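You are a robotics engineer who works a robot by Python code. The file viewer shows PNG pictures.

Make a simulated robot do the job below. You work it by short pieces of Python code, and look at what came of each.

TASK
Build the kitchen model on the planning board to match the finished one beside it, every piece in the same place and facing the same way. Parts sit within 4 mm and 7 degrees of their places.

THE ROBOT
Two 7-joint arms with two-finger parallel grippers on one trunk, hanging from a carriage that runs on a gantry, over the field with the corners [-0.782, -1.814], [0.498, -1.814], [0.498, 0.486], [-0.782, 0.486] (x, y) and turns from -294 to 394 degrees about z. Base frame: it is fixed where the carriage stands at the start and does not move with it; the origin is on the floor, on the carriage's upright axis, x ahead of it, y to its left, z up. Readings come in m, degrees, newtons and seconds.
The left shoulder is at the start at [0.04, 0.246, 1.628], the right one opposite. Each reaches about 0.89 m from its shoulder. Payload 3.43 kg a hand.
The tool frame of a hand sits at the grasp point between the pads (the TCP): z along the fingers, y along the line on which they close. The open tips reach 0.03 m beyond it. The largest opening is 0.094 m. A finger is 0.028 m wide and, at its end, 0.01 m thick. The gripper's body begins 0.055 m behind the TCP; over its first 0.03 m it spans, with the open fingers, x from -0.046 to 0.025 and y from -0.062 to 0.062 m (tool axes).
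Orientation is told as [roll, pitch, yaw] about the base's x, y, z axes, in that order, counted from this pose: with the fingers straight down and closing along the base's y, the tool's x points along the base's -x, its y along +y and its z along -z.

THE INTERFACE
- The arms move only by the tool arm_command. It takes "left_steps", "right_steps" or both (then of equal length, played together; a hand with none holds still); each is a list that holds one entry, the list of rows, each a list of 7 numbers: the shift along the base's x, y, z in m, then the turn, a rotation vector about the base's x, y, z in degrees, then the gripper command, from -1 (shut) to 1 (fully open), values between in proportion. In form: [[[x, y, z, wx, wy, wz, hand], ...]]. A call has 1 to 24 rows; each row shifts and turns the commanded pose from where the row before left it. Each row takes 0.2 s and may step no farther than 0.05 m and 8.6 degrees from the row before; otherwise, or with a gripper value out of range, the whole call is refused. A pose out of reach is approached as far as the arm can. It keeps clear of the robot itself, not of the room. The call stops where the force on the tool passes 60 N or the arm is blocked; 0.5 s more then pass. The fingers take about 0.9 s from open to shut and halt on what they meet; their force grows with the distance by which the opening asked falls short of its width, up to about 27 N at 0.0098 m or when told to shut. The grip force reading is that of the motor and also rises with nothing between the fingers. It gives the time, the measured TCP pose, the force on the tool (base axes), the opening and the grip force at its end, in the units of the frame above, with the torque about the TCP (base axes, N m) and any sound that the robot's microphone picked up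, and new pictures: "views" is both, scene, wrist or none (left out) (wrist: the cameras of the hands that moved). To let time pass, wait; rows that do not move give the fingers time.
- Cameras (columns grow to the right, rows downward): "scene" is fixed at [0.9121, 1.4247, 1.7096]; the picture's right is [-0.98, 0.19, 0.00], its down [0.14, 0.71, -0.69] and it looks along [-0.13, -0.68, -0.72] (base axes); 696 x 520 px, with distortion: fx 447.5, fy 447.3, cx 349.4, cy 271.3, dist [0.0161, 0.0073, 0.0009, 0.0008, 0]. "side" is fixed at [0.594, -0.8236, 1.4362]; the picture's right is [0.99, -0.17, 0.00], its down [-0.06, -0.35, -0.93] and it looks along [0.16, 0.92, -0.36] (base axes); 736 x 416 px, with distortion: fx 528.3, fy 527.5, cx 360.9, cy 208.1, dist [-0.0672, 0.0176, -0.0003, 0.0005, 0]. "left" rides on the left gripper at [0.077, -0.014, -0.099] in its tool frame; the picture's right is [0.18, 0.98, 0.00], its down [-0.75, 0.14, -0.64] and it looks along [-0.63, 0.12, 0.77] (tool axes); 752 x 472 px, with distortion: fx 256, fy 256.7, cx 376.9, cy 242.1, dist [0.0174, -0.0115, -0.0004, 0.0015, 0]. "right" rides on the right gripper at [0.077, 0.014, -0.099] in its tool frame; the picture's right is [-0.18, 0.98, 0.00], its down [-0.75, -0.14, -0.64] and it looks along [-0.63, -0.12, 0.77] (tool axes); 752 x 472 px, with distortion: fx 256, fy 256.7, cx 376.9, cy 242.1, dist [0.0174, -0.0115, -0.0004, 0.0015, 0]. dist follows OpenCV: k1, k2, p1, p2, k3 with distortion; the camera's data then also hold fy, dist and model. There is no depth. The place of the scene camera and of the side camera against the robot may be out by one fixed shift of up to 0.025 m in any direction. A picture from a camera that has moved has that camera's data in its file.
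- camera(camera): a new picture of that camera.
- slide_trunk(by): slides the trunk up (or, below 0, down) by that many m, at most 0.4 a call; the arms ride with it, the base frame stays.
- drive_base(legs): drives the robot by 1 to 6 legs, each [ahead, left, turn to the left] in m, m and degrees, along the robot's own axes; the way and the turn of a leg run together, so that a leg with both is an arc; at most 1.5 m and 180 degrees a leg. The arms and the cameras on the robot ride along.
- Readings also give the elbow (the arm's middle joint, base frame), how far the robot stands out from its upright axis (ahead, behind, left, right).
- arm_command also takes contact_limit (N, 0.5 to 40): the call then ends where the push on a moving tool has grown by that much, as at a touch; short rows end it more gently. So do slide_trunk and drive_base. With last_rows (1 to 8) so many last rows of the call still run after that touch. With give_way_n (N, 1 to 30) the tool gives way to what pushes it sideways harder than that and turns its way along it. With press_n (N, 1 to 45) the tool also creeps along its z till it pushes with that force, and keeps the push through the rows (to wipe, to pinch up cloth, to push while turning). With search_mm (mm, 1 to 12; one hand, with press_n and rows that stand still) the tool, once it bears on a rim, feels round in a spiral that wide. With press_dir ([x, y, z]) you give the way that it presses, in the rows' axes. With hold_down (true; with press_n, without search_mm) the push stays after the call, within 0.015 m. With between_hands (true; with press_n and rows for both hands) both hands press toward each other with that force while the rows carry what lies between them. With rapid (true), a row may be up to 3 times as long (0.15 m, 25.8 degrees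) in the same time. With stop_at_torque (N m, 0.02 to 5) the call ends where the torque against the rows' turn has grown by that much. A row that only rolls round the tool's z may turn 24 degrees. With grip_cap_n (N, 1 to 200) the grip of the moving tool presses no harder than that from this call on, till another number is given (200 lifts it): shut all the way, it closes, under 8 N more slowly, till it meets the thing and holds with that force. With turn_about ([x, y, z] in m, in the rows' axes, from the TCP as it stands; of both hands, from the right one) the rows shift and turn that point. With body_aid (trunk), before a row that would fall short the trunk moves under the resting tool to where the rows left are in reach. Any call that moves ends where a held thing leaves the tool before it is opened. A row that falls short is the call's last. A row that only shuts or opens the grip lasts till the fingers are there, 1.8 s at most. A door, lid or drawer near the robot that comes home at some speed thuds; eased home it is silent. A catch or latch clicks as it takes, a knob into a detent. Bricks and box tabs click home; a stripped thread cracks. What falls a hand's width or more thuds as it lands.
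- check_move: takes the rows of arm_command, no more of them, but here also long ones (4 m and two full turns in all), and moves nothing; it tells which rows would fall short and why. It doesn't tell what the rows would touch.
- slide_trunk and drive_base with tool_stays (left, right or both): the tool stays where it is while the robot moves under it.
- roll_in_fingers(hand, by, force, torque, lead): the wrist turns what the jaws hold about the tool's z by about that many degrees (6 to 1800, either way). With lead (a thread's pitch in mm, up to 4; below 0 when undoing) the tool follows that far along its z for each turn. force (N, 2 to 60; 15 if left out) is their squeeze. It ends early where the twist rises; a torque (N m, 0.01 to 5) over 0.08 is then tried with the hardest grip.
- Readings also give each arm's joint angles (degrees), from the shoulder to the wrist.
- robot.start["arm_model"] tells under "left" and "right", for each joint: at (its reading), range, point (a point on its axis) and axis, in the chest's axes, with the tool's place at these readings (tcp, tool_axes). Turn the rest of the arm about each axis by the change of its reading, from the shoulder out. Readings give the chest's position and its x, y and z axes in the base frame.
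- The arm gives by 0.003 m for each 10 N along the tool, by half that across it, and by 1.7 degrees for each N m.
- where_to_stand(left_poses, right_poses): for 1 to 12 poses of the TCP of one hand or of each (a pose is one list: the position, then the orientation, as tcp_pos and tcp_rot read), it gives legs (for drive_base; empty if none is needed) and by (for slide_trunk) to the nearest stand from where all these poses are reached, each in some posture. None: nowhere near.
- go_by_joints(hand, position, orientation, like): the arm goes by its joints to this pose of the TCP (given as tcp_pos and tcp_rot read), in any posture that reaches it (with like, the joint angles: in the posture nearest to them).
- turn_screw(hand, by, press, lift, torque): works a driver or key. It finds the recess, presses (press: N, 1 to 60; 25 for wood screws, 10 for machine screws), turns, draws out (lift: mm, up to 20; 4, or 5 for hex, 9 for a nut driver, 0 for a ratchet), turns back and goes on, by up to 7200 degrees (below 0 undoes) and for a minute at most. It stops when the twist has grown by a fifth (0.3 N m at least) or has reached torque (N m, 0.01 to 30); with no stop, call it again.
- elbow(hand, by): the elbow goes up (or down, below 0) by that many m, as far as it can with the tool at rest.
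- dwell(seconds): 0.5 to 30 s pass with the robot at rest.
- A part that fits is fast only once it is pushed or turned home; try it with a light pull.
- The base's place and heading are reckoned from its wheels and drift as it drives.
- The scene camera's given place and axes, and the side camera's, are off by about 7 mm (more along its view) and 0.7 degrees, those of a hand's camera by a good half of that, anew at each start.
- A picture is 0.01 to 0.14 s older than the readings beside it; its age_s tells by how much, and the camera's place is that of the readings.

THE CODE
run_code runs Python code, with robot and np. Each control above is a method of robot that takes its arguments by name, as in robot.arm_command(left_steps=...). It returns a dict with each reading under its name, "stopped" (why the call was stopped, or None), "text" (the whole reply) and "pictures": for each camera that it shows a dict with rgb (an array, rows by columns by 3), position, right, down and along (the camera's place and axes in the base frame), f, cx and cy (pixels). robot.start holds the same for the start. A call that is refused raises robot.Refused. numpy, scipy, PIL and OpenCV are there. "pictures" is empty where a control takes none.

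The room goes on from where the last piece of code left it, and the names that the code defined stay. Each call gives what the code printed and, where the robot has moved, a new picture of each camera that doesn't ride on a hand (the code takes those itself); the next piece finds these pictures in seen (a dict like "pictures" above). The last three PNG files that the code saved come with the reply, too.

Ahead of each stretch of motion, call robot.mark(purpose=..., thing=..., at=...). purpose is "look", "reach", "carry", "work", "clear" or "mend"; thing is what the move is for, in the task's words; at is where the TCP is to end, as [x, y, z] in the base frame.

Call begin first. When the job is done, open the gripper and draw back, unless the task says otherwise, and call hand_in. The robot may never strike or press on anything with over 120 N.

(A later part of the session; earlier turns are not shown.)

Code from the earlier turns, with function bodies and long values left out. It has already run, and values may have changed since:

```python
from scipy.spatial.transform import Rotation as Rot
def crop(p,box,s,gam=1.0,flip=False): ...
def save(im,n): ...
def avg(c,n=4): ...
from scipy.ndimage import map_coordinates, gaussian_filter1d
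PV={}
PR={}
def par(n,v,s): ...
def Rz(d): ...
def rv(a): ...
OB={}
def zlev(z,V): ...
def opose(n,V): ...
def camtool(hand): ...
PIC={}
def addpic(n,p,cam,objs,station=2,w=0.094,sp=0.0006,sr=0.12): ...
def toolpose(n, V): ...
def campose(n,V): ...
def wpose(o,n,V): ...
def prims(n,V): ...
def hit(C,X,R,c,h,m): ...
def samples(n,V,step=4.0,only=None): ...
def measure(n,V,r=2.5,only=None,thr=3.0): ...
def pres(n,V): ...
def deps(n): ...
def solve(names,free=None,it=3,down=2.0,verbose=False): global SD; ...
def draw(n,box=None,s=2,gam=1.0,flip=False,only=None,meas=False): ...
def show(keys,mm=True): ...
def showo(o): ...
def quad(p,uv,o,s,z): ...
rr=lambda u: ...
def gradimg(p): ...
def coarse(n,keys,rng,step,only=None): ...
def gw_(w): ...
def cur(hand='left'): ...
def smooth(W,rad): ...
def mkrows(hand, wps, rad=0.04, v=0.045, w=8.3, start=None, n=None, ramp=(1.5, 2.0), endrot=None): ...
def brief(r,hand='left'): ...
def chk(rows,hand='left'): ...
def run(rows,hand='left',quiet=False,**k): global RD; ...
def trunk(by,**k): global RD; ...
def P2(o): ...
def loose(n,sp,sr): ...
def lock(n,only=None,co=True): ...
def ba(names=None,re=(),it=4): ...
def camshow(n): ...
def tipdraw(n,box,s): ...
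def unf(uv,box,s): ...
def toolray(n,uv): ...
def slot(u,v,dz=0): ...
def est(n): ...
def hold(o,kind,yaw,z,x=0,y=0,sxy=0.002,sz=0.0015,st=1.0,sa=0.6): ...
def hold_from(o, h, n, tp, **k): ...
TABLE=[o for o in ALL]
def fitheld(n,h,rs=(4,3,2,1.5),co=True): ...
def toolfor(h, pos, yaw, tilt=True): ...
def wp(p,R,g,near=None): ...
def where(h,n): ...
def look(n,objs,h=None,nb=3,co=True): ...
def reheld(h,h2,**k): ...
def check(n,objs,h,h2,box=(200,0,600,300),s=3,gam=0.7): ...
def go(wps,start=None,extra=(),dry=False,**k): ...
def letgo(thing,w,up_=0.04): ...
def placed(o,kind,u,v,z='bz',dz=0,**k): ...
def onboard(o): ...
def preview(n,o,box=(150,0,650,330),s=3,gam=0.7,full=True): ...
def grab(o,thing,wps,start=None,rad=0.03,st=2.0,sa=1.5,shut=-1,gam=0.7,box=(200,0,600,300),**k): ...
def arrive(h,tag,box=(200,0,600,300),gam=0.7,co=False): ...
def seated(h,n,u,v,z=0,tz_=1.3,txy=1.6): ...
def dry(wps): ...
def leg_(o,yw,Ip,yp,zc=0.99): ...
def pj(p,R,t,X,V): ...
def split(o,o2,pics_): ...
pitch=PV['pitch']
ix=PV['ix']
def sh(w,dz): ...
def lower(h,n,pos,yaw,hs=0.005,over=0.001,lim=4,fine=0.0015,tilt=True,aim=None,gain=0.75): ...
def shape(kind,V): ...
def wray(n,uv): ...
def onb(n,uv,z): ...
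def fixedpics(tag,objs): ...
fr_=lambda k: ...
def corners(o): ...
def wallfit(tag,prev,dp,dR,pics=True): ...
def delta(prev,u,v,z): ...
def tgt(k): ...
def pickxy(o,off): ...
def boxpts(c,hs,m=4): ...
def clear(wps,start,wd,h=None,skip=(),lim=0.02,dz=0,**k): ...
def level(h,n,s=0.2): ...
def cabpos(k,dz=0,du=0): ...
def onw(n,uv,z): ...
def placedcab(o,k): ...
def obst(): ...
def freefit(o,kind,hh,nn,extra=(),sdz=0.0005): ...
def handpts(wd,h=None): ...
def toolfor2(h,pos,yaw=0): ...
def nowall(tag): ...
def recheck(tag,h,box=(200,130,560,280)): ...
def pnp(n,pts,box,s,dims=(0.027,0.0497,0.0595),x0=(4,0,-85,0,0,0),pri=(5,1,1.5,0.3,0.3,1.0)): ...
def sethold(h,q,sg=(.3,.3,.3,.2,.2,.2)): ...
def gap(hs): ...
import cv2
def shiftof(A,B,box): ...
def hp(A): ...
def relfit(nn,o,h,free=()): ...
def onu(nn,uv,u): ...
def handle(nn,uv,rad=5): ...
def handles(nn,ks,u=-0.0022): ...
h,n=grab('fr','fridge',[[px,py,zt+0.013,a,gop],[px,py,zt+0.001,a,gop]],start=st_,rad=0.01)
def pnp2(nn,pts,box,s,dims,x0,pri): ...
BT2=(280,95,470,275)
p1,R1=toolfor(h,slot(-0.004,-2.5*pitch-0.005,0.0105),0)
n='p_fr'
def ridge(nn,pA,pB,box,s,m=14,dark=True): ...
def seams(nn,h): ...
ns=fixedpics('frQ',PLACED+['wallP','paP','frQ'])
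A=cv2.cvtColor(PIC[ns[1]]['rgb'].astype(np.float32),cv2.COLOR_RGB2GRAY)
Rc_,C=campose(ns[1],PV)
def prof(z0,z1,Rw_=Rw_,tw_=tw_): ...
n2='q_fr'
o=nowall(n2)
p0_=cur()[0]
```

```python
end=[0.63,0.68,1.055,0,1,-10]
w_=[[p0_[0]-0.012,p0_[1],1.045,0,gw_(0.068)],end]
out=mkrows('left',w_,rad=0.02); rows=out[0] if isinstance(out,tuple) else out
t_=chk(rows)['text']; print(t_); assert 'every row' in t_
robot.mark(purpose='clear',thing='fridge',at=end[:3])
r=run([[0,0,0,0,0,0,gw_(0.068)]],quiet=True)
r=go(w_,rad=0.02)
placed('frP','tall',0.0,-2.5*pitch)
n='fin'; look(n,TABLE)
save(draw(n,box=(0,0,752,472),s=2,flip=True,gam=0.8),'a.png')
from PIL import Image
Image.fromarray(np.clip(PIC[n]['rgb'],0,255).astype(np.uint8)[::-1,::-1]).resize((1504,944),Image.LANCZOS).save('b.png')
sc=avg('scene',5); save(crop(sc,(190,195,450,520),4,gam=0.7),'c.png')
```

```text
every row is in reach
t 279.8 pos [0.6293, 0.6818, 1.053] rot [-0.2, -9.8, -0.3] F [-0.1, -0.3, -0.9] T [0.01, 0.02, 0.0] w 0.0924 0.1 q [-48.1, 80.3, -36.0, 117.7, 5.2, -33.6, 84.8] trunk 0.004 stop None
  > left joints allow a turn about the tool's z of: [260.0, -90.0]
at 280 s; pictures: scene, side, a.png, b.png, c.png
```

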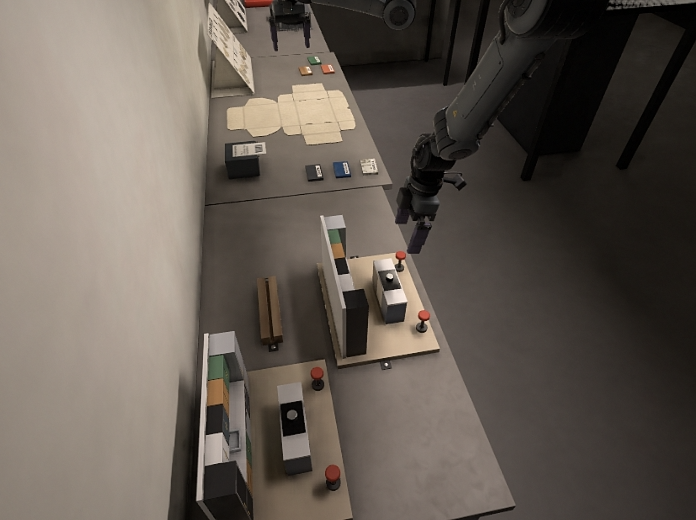

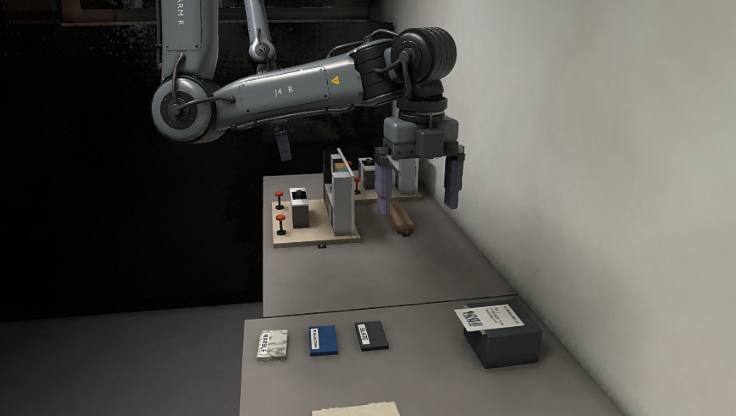

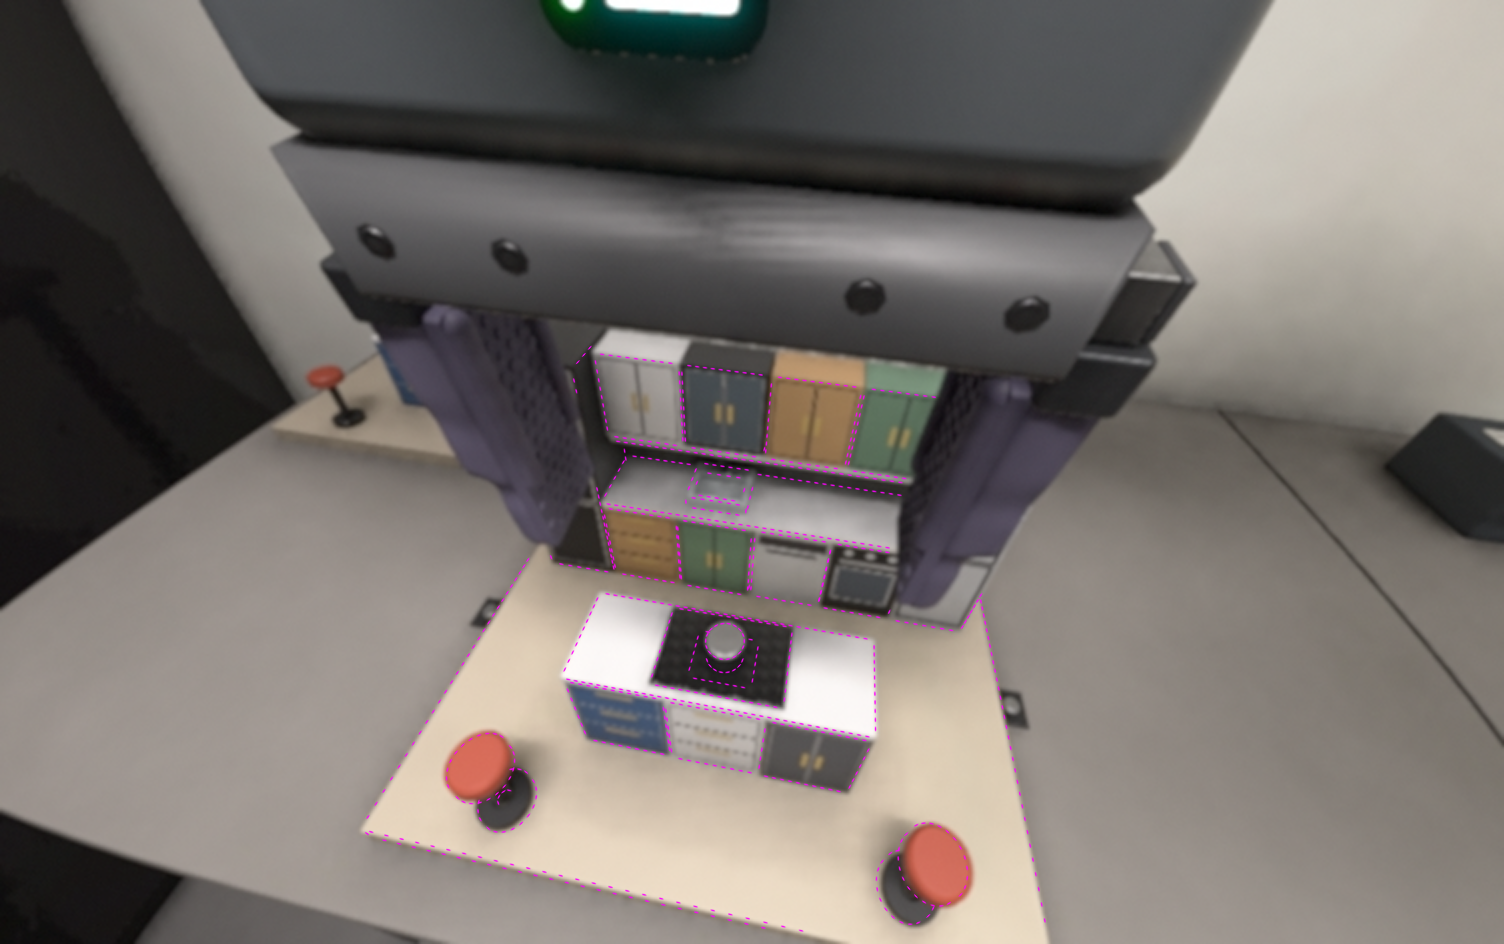

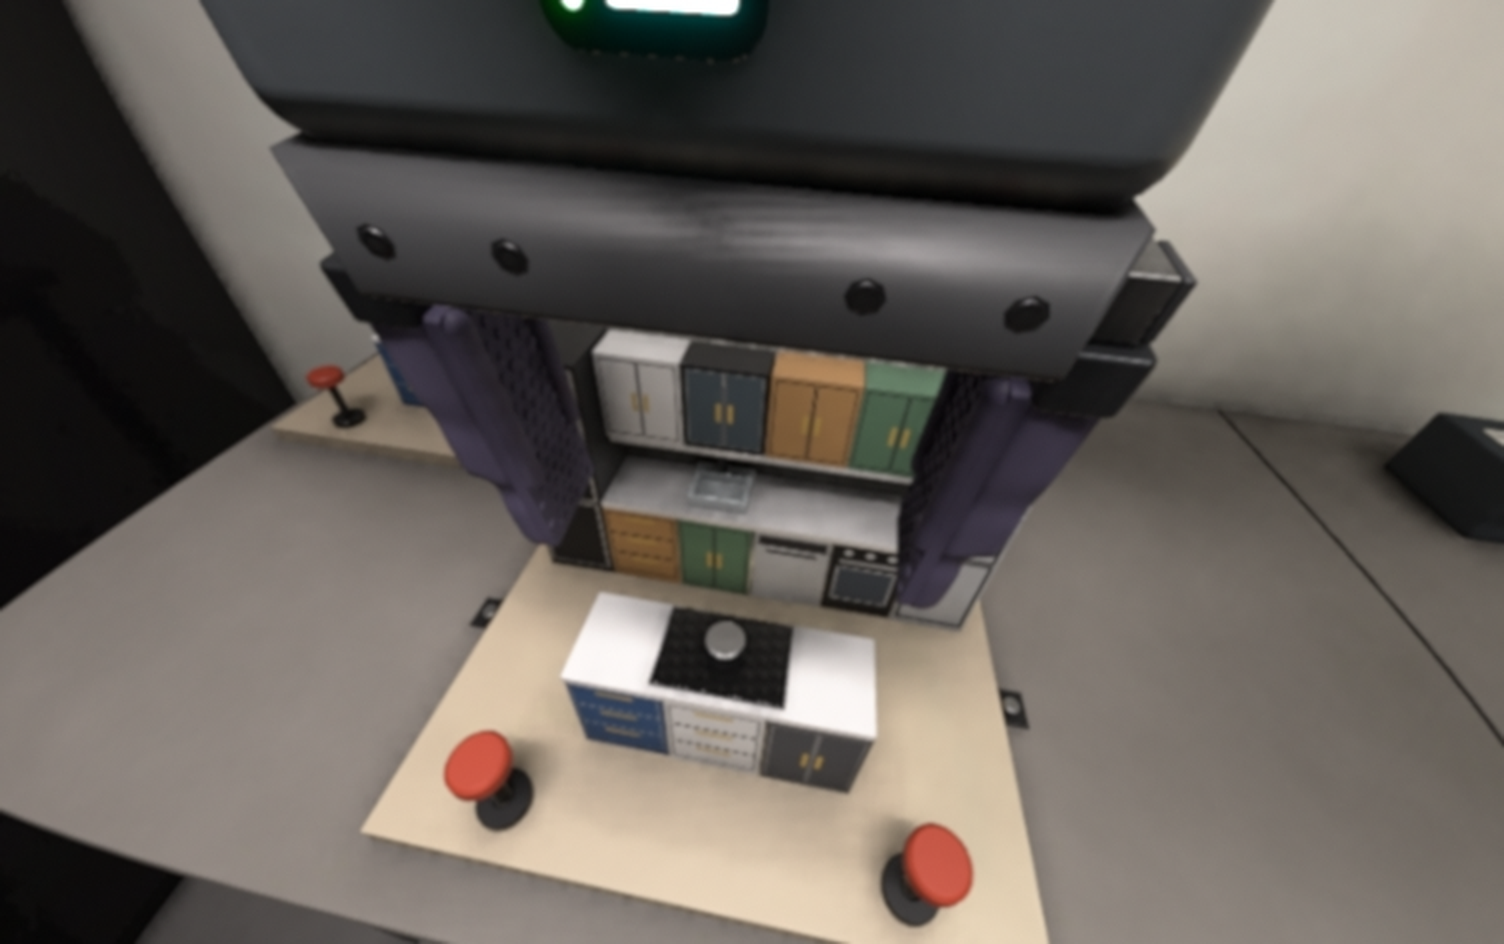

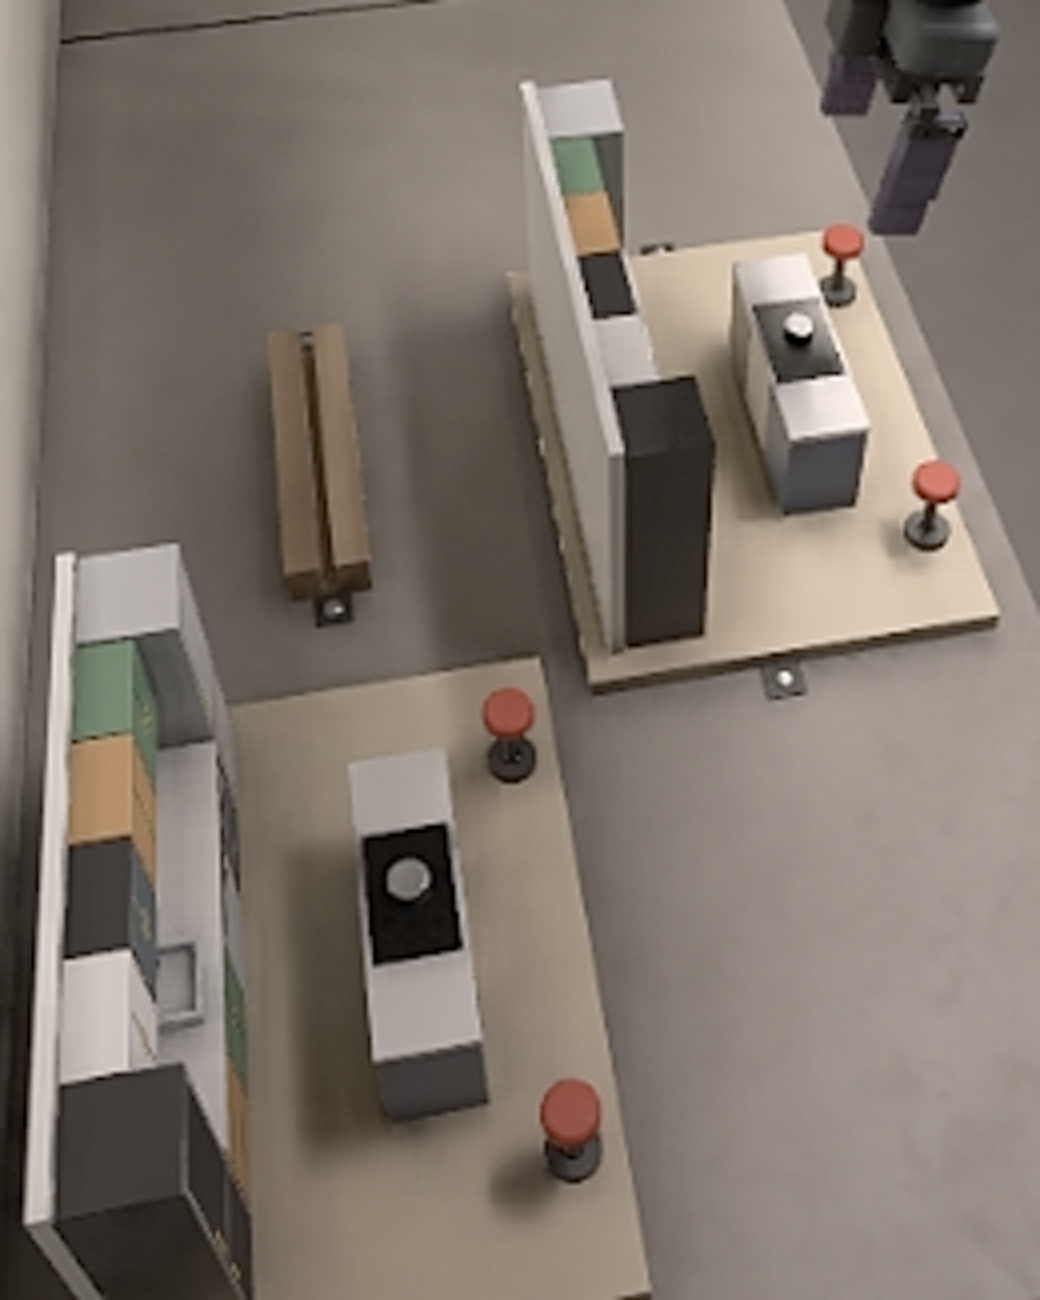

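```python
objs=[t for t in TABLE if t.endswith('P')]
nom={'ovP':(0,-1.5*pitch,0),'dwP':(0,-.5*pitch,0),'gbP':(0,.5*pitch,0),'odP':(0,1.5*pitch,0),'frP':(0,-2.5*pitch,0),'paP':(0,2.5*pitch,0),
 'dgP':(ix,-pitch,0),'wdP':(ix,0,0),'blP':(ix,pitch,0),'wt1P':(0,0,.0714),'wt2P':(ix,0,.0714),'wallP':(.029,0,-.017),
 'gwP':(.0113,-1.5*pitch,.1157),'owP':(.0113,-.5*pitch,.1157),'bwP':(.0113,.5*pitch,.1157),'wwP':(.0113,1.5*pitch,.1157),
 'st1P':None,'st2P':None,'hobP':None,'sinkP':None}
new=[]
for o_ in objs:
    f_=o_[:-1]+'F'; OB[f_]=dict(OB[o_]); new.append(f_)
    for s_,sg in(('x',.003),('y',.003),('z',.003),('a',2),('rx',.7),('ry',.7)):
        PV[f'{f_}.{s_}']=PV[f'{o_}.{s_}']; PR[f'{f_}.{s_}']=(PV[f'{o_}.{s_}'],sg)
PIC['fin']['objs']=['board']+new
NS=fixedpics('fin',['board']+new)+['fin']
for r_ in(1.5,1.2):
    for x in NS: measure(x,PV,r_,thr=2.0)
    solve(NS,free=lambda k:k.split('.')[0] in new+['fin'],down=1.5)
Rb,tb=opose('board',PV)
for o_,f_ in zip(objs,new):
    Rm,t_=opose(f_,PV); P=Rb.T@(t_-tb); ref_=nom[o_] if nom[o_] is not None else Rb.T@(opose(o_,PV)[1]-tb)
    print(f'{o_:6s}',np.round(P*1000,1),'off',np.round((P-ref_)*1000,1),np.round(Rot.from_matrix(Rb.T@Rm).as_euler('ZYX',degrees=True),1))
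im=np.clip(PIC['fin']['rgb'],0,255).astype(np.uint8)[::-1,::-1]
Image.fromarray(im[150:410,255:515]).resize((1300,1300),Image.LANCZOS).save('a.png')
im=np.clip(PIC['q_ww']['rgb'],0,255).astype(np.uint8)[::-1,::-1]; A1=Image.fromarray(im[130:260,130:310]).resize((900,650),Image.LANCZOS)
im=np.clip(PIC['p_wall']['rgb'],0,255).astype(np.uint8)[::-1,::-1]; A2=Image.fromarray(im[50:300,480:720]).resize((960,1000),Image.LANCZOS)
A1.save('b.png'); A2.save('c.png')
```

```text
ovP    [  2.  -77.9  -0.5] off [ 2.  -1.2 -0.5] [ 0.1 -0.7 -0.2]
dwP    [  0.3 -27.6  -1.1] off [ 0.3 -2.1 -1.1] [ 0.4 -0.6 -0.2]
gbP    [-0.2 25.1  1.1] off [-0.2 -0.5  1.1] [-0.4 -0.3 -0.1]
odP    [-0.3 75.9  1.6] off [-0.3 -0.8  1.6] [ 0.6 -0.3  0.1]
dgP    [-116.   -50.6    0.9] off [-0.6  0.5  0.9] [ 0.2  0.2 -0.1]
wdP    [-115.9    0.     2. ] off [-0.6  0.   2. ] [-0.   0.7 -0.1]
blP    [-114.8   51.2    1.7] off [0.6 0.1 1.7] [-0.5 -0.5  0.6]
wt1P   [ 0.6  0.7 70.8] off [ 0.6  0.7 -0.6] [ 0.4 -0.2  0.4]
wt2P   [-115.9    0.6   72.2] off [-0.6  0.6  0.8] [-0.2 -1.2 -0. ]
hobP   [-114.6    0.5   77.9] off [-0.3  0.1  0.4] [-0.1 -1.9 -0.2]
st2P   [-174.7  105.4    1.1] off [0.6 1.  1.1] [-0.   0.1 -0. ]
st1P   [-176.3 -106.1    0.7] off [-0.8 -1.5  0.7] [-0.   0.3 -0.3]
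sinkP  [-1.1 25.7 79.5] off [-1.  -0.7  2.3] [-0.4 -0.4 -0. ]
wallP  [ 28.1  -0.9 -16.3] off [-0.9 -0.9  0.7] [ 0.  -0.1  0.1]
gwP    [ 12.  -78.1 117. ] off [ 0.7 -1.4  1.3] [-0.7 -1.6 -0.4]
paP    [  0.7 127.2   0.6] off [ 0.7 -0.6  0.6] [ 0.9 -0.2 -0.4]
bwP    [ 11.8  25.6 117.4] off [0.5 0.1 1.7] [-0.1 -0.4 -0.4]
owP    [ 12.6 -26.  116.8] off [ 1.3 -0.5  1.1] [ 0.3 -1.7  0.1]
wwP    [ 10.8  76.5 116.8] off [-0.5 -0.2  1.1] [ 4.  -0.4  0. ]
frP    [   0.4 -128.     0.7] off [ 0.4 -0.3  0.7] [-0.7 -0.3 -0.3]
at 280 s; pictures: a.png, b.png, c.png
```

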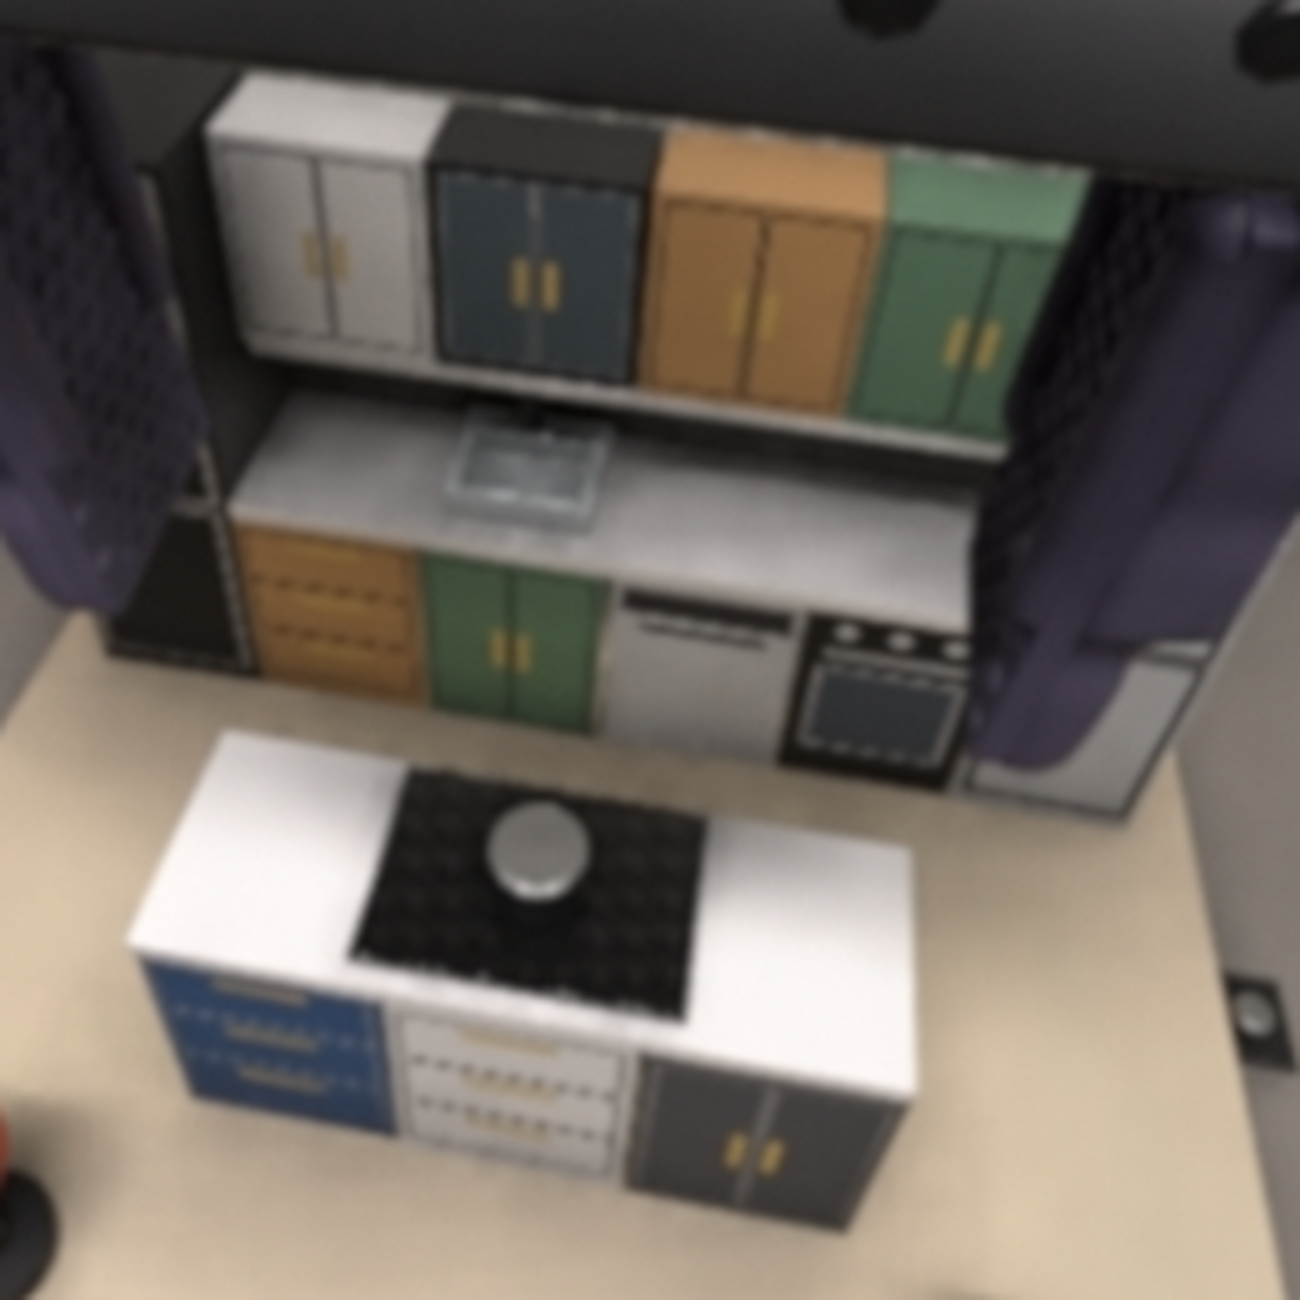

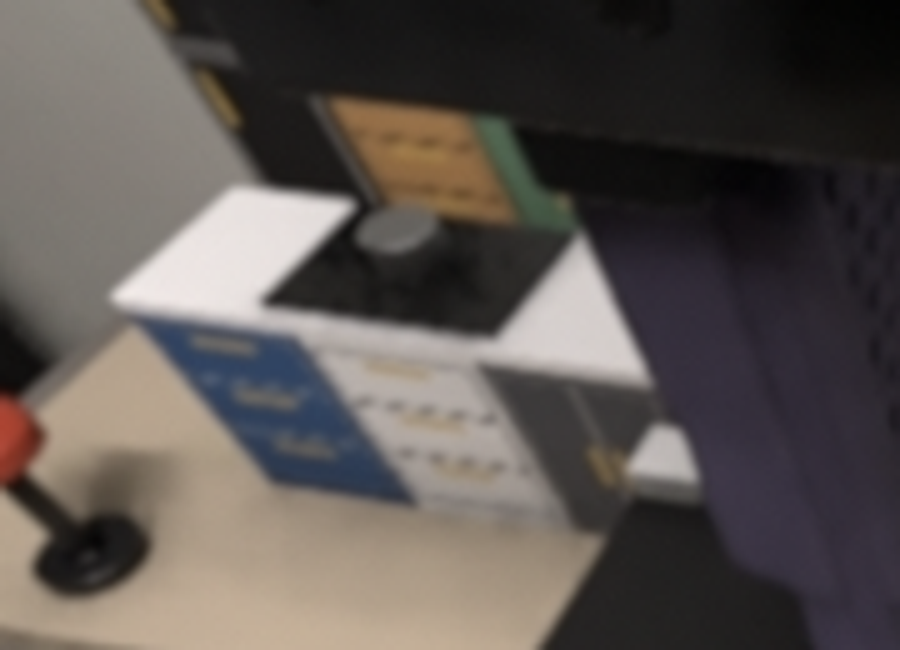

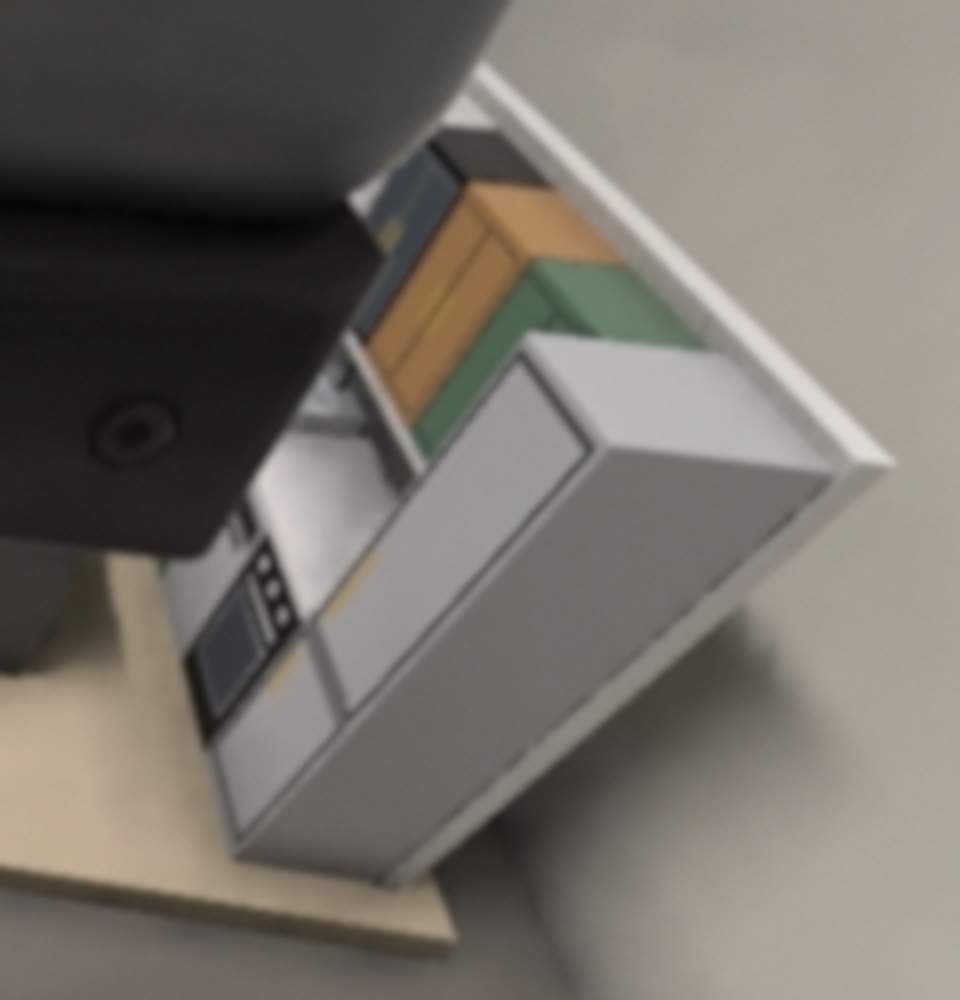

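```python
ks=[k for k in PIC if 'hob' in k or 'sink' in k]; print(ks)
def rect(nn,c,z,half=(0.045,0.06),res=0.00025,gam=0.5):
    us=np.arange(half[0],-half[0],-res); vs=np.arange(half[1],-half[1],-res); U,V_=np.meshgrid(us,vs,indexing='ij')
    X=np.stack([c[0]+U.ravel(),c[1]+V_.ravel(),np.full(U.size,z)],1); Rc_,C=campose(nn,PV); u_=pj(PIC[nn],Rc_,C,X,PV); u_=u_[0] if isinstance(u_,tuple) else u_
    A=PIC[nn]['rgb'].astype(np.float32); I=np.stack([map_coordinates(A[...,k],[u_[:,1],u_[:,0]],order=3) for k in range(3)],1).reshape(*U.shape,3)
    return (255*np.clip(I/255,0,1)**gam).astype(np.uint8)
zb=slot(0,0,0)[2]; mine=slot(ix,0,0); refc=np.array([PV['ref.x'],PV['ref.y']]); print(refc,PV['ref.a'])
rh=refc+[ix,0]
row1=np.hstack([rect('fin',mine,zb+0.079),rect('p_wall',mine,zb+0.079),rect('sc_fin',mine,zb+0.079)])
row2=np.hstack([rect('sc_fin',rh,zb+0.079),rect('q_ww',rh,zb+0.079),rect('p_ww',rh,zb+0.079)])
Image.fromarray(np.vstack([row1,row2])).save('a.png')
sd=avg('side',5); save(crop(sd,(262,135,432,255),8,gam=0.7),'b.png')
```

```text
['a_hob', 'g_hob9', 'p_hob', 'q_hob', 'a_sink', 'g_sink11', 'p_sink', 'q_sink', 'q_sink2']
[1.0584 1.0022] -0.3793409949166719
at 280 s; pictures: a.png, b.png
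```

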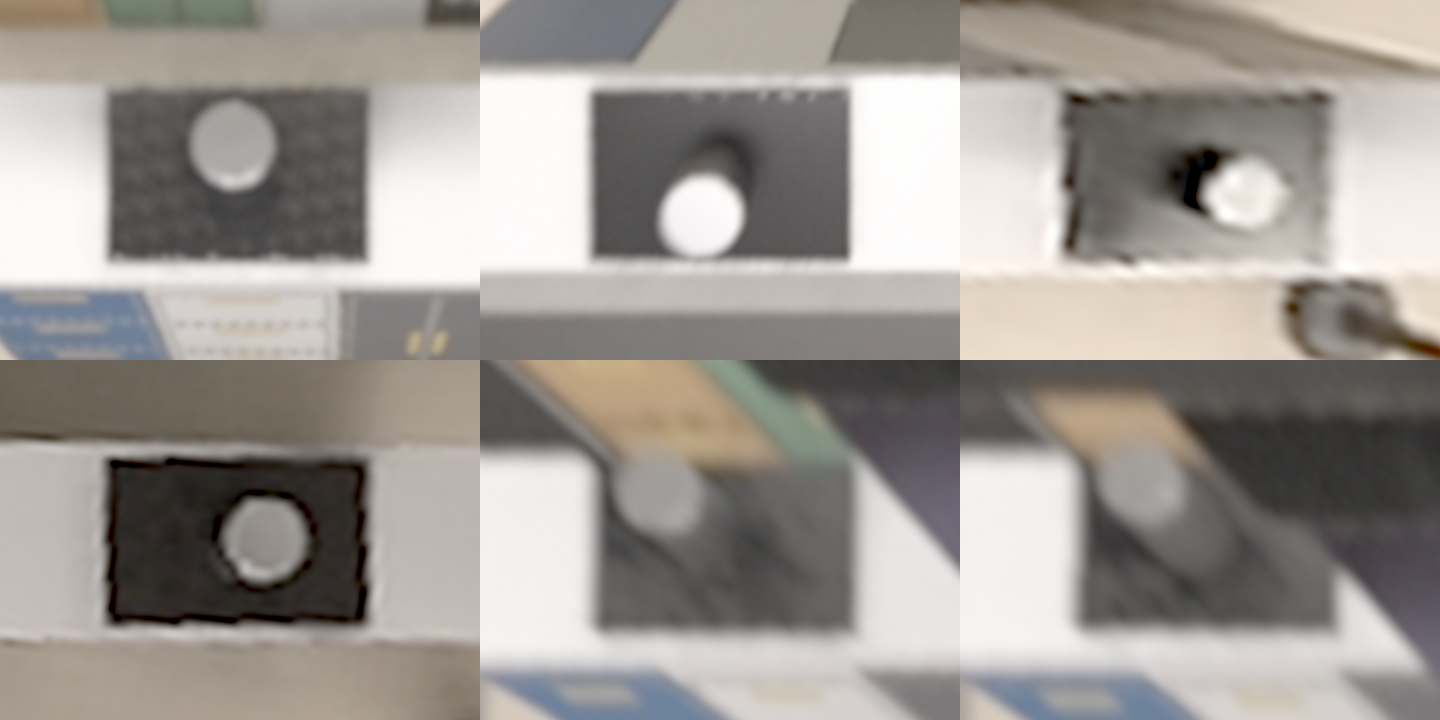

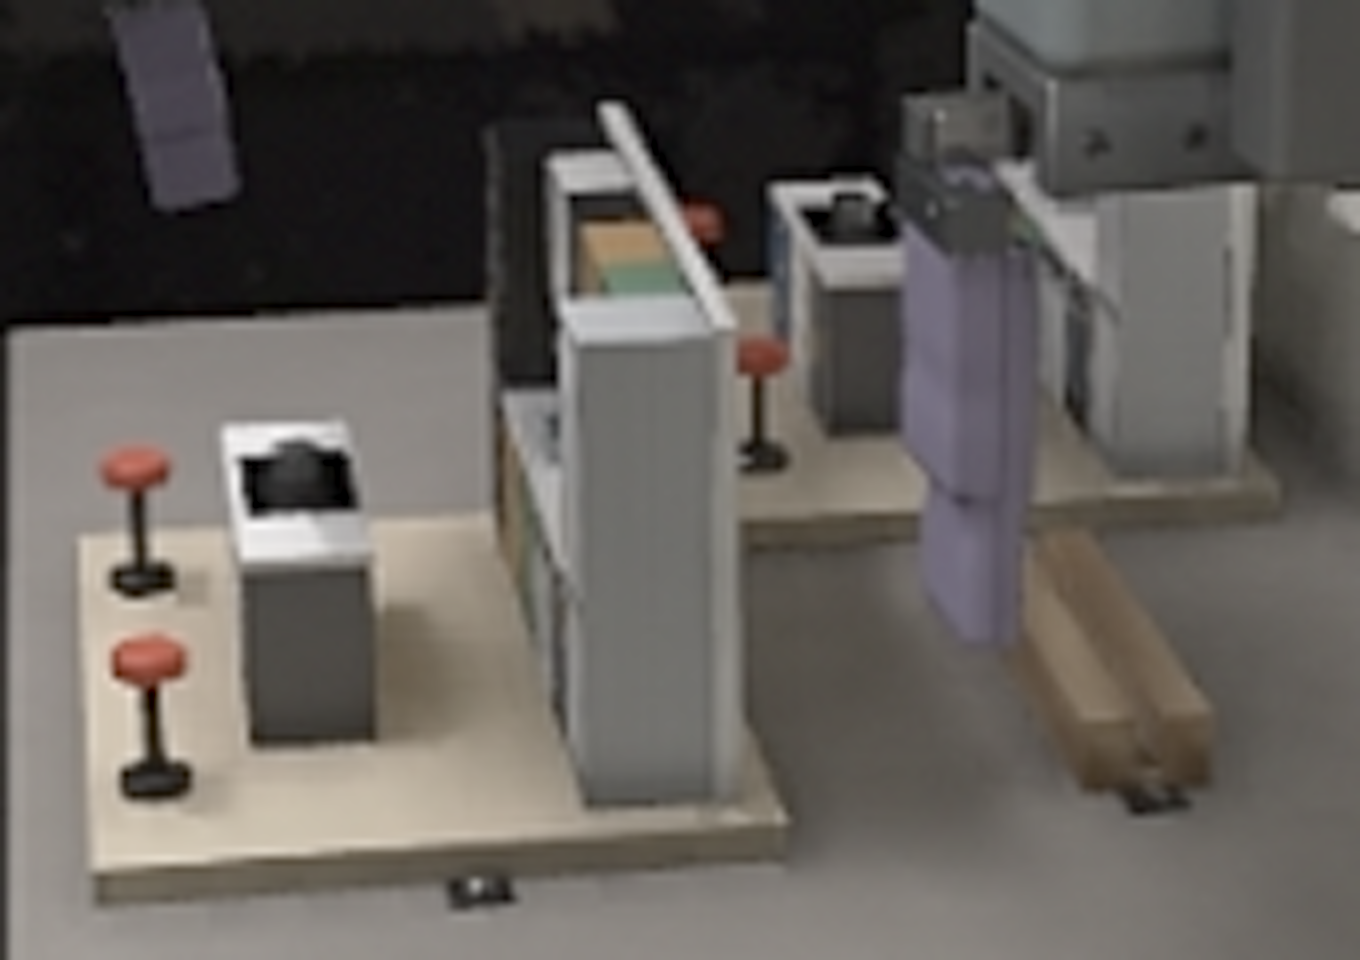

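Request:
hand_in()

```text
Handed in.
```

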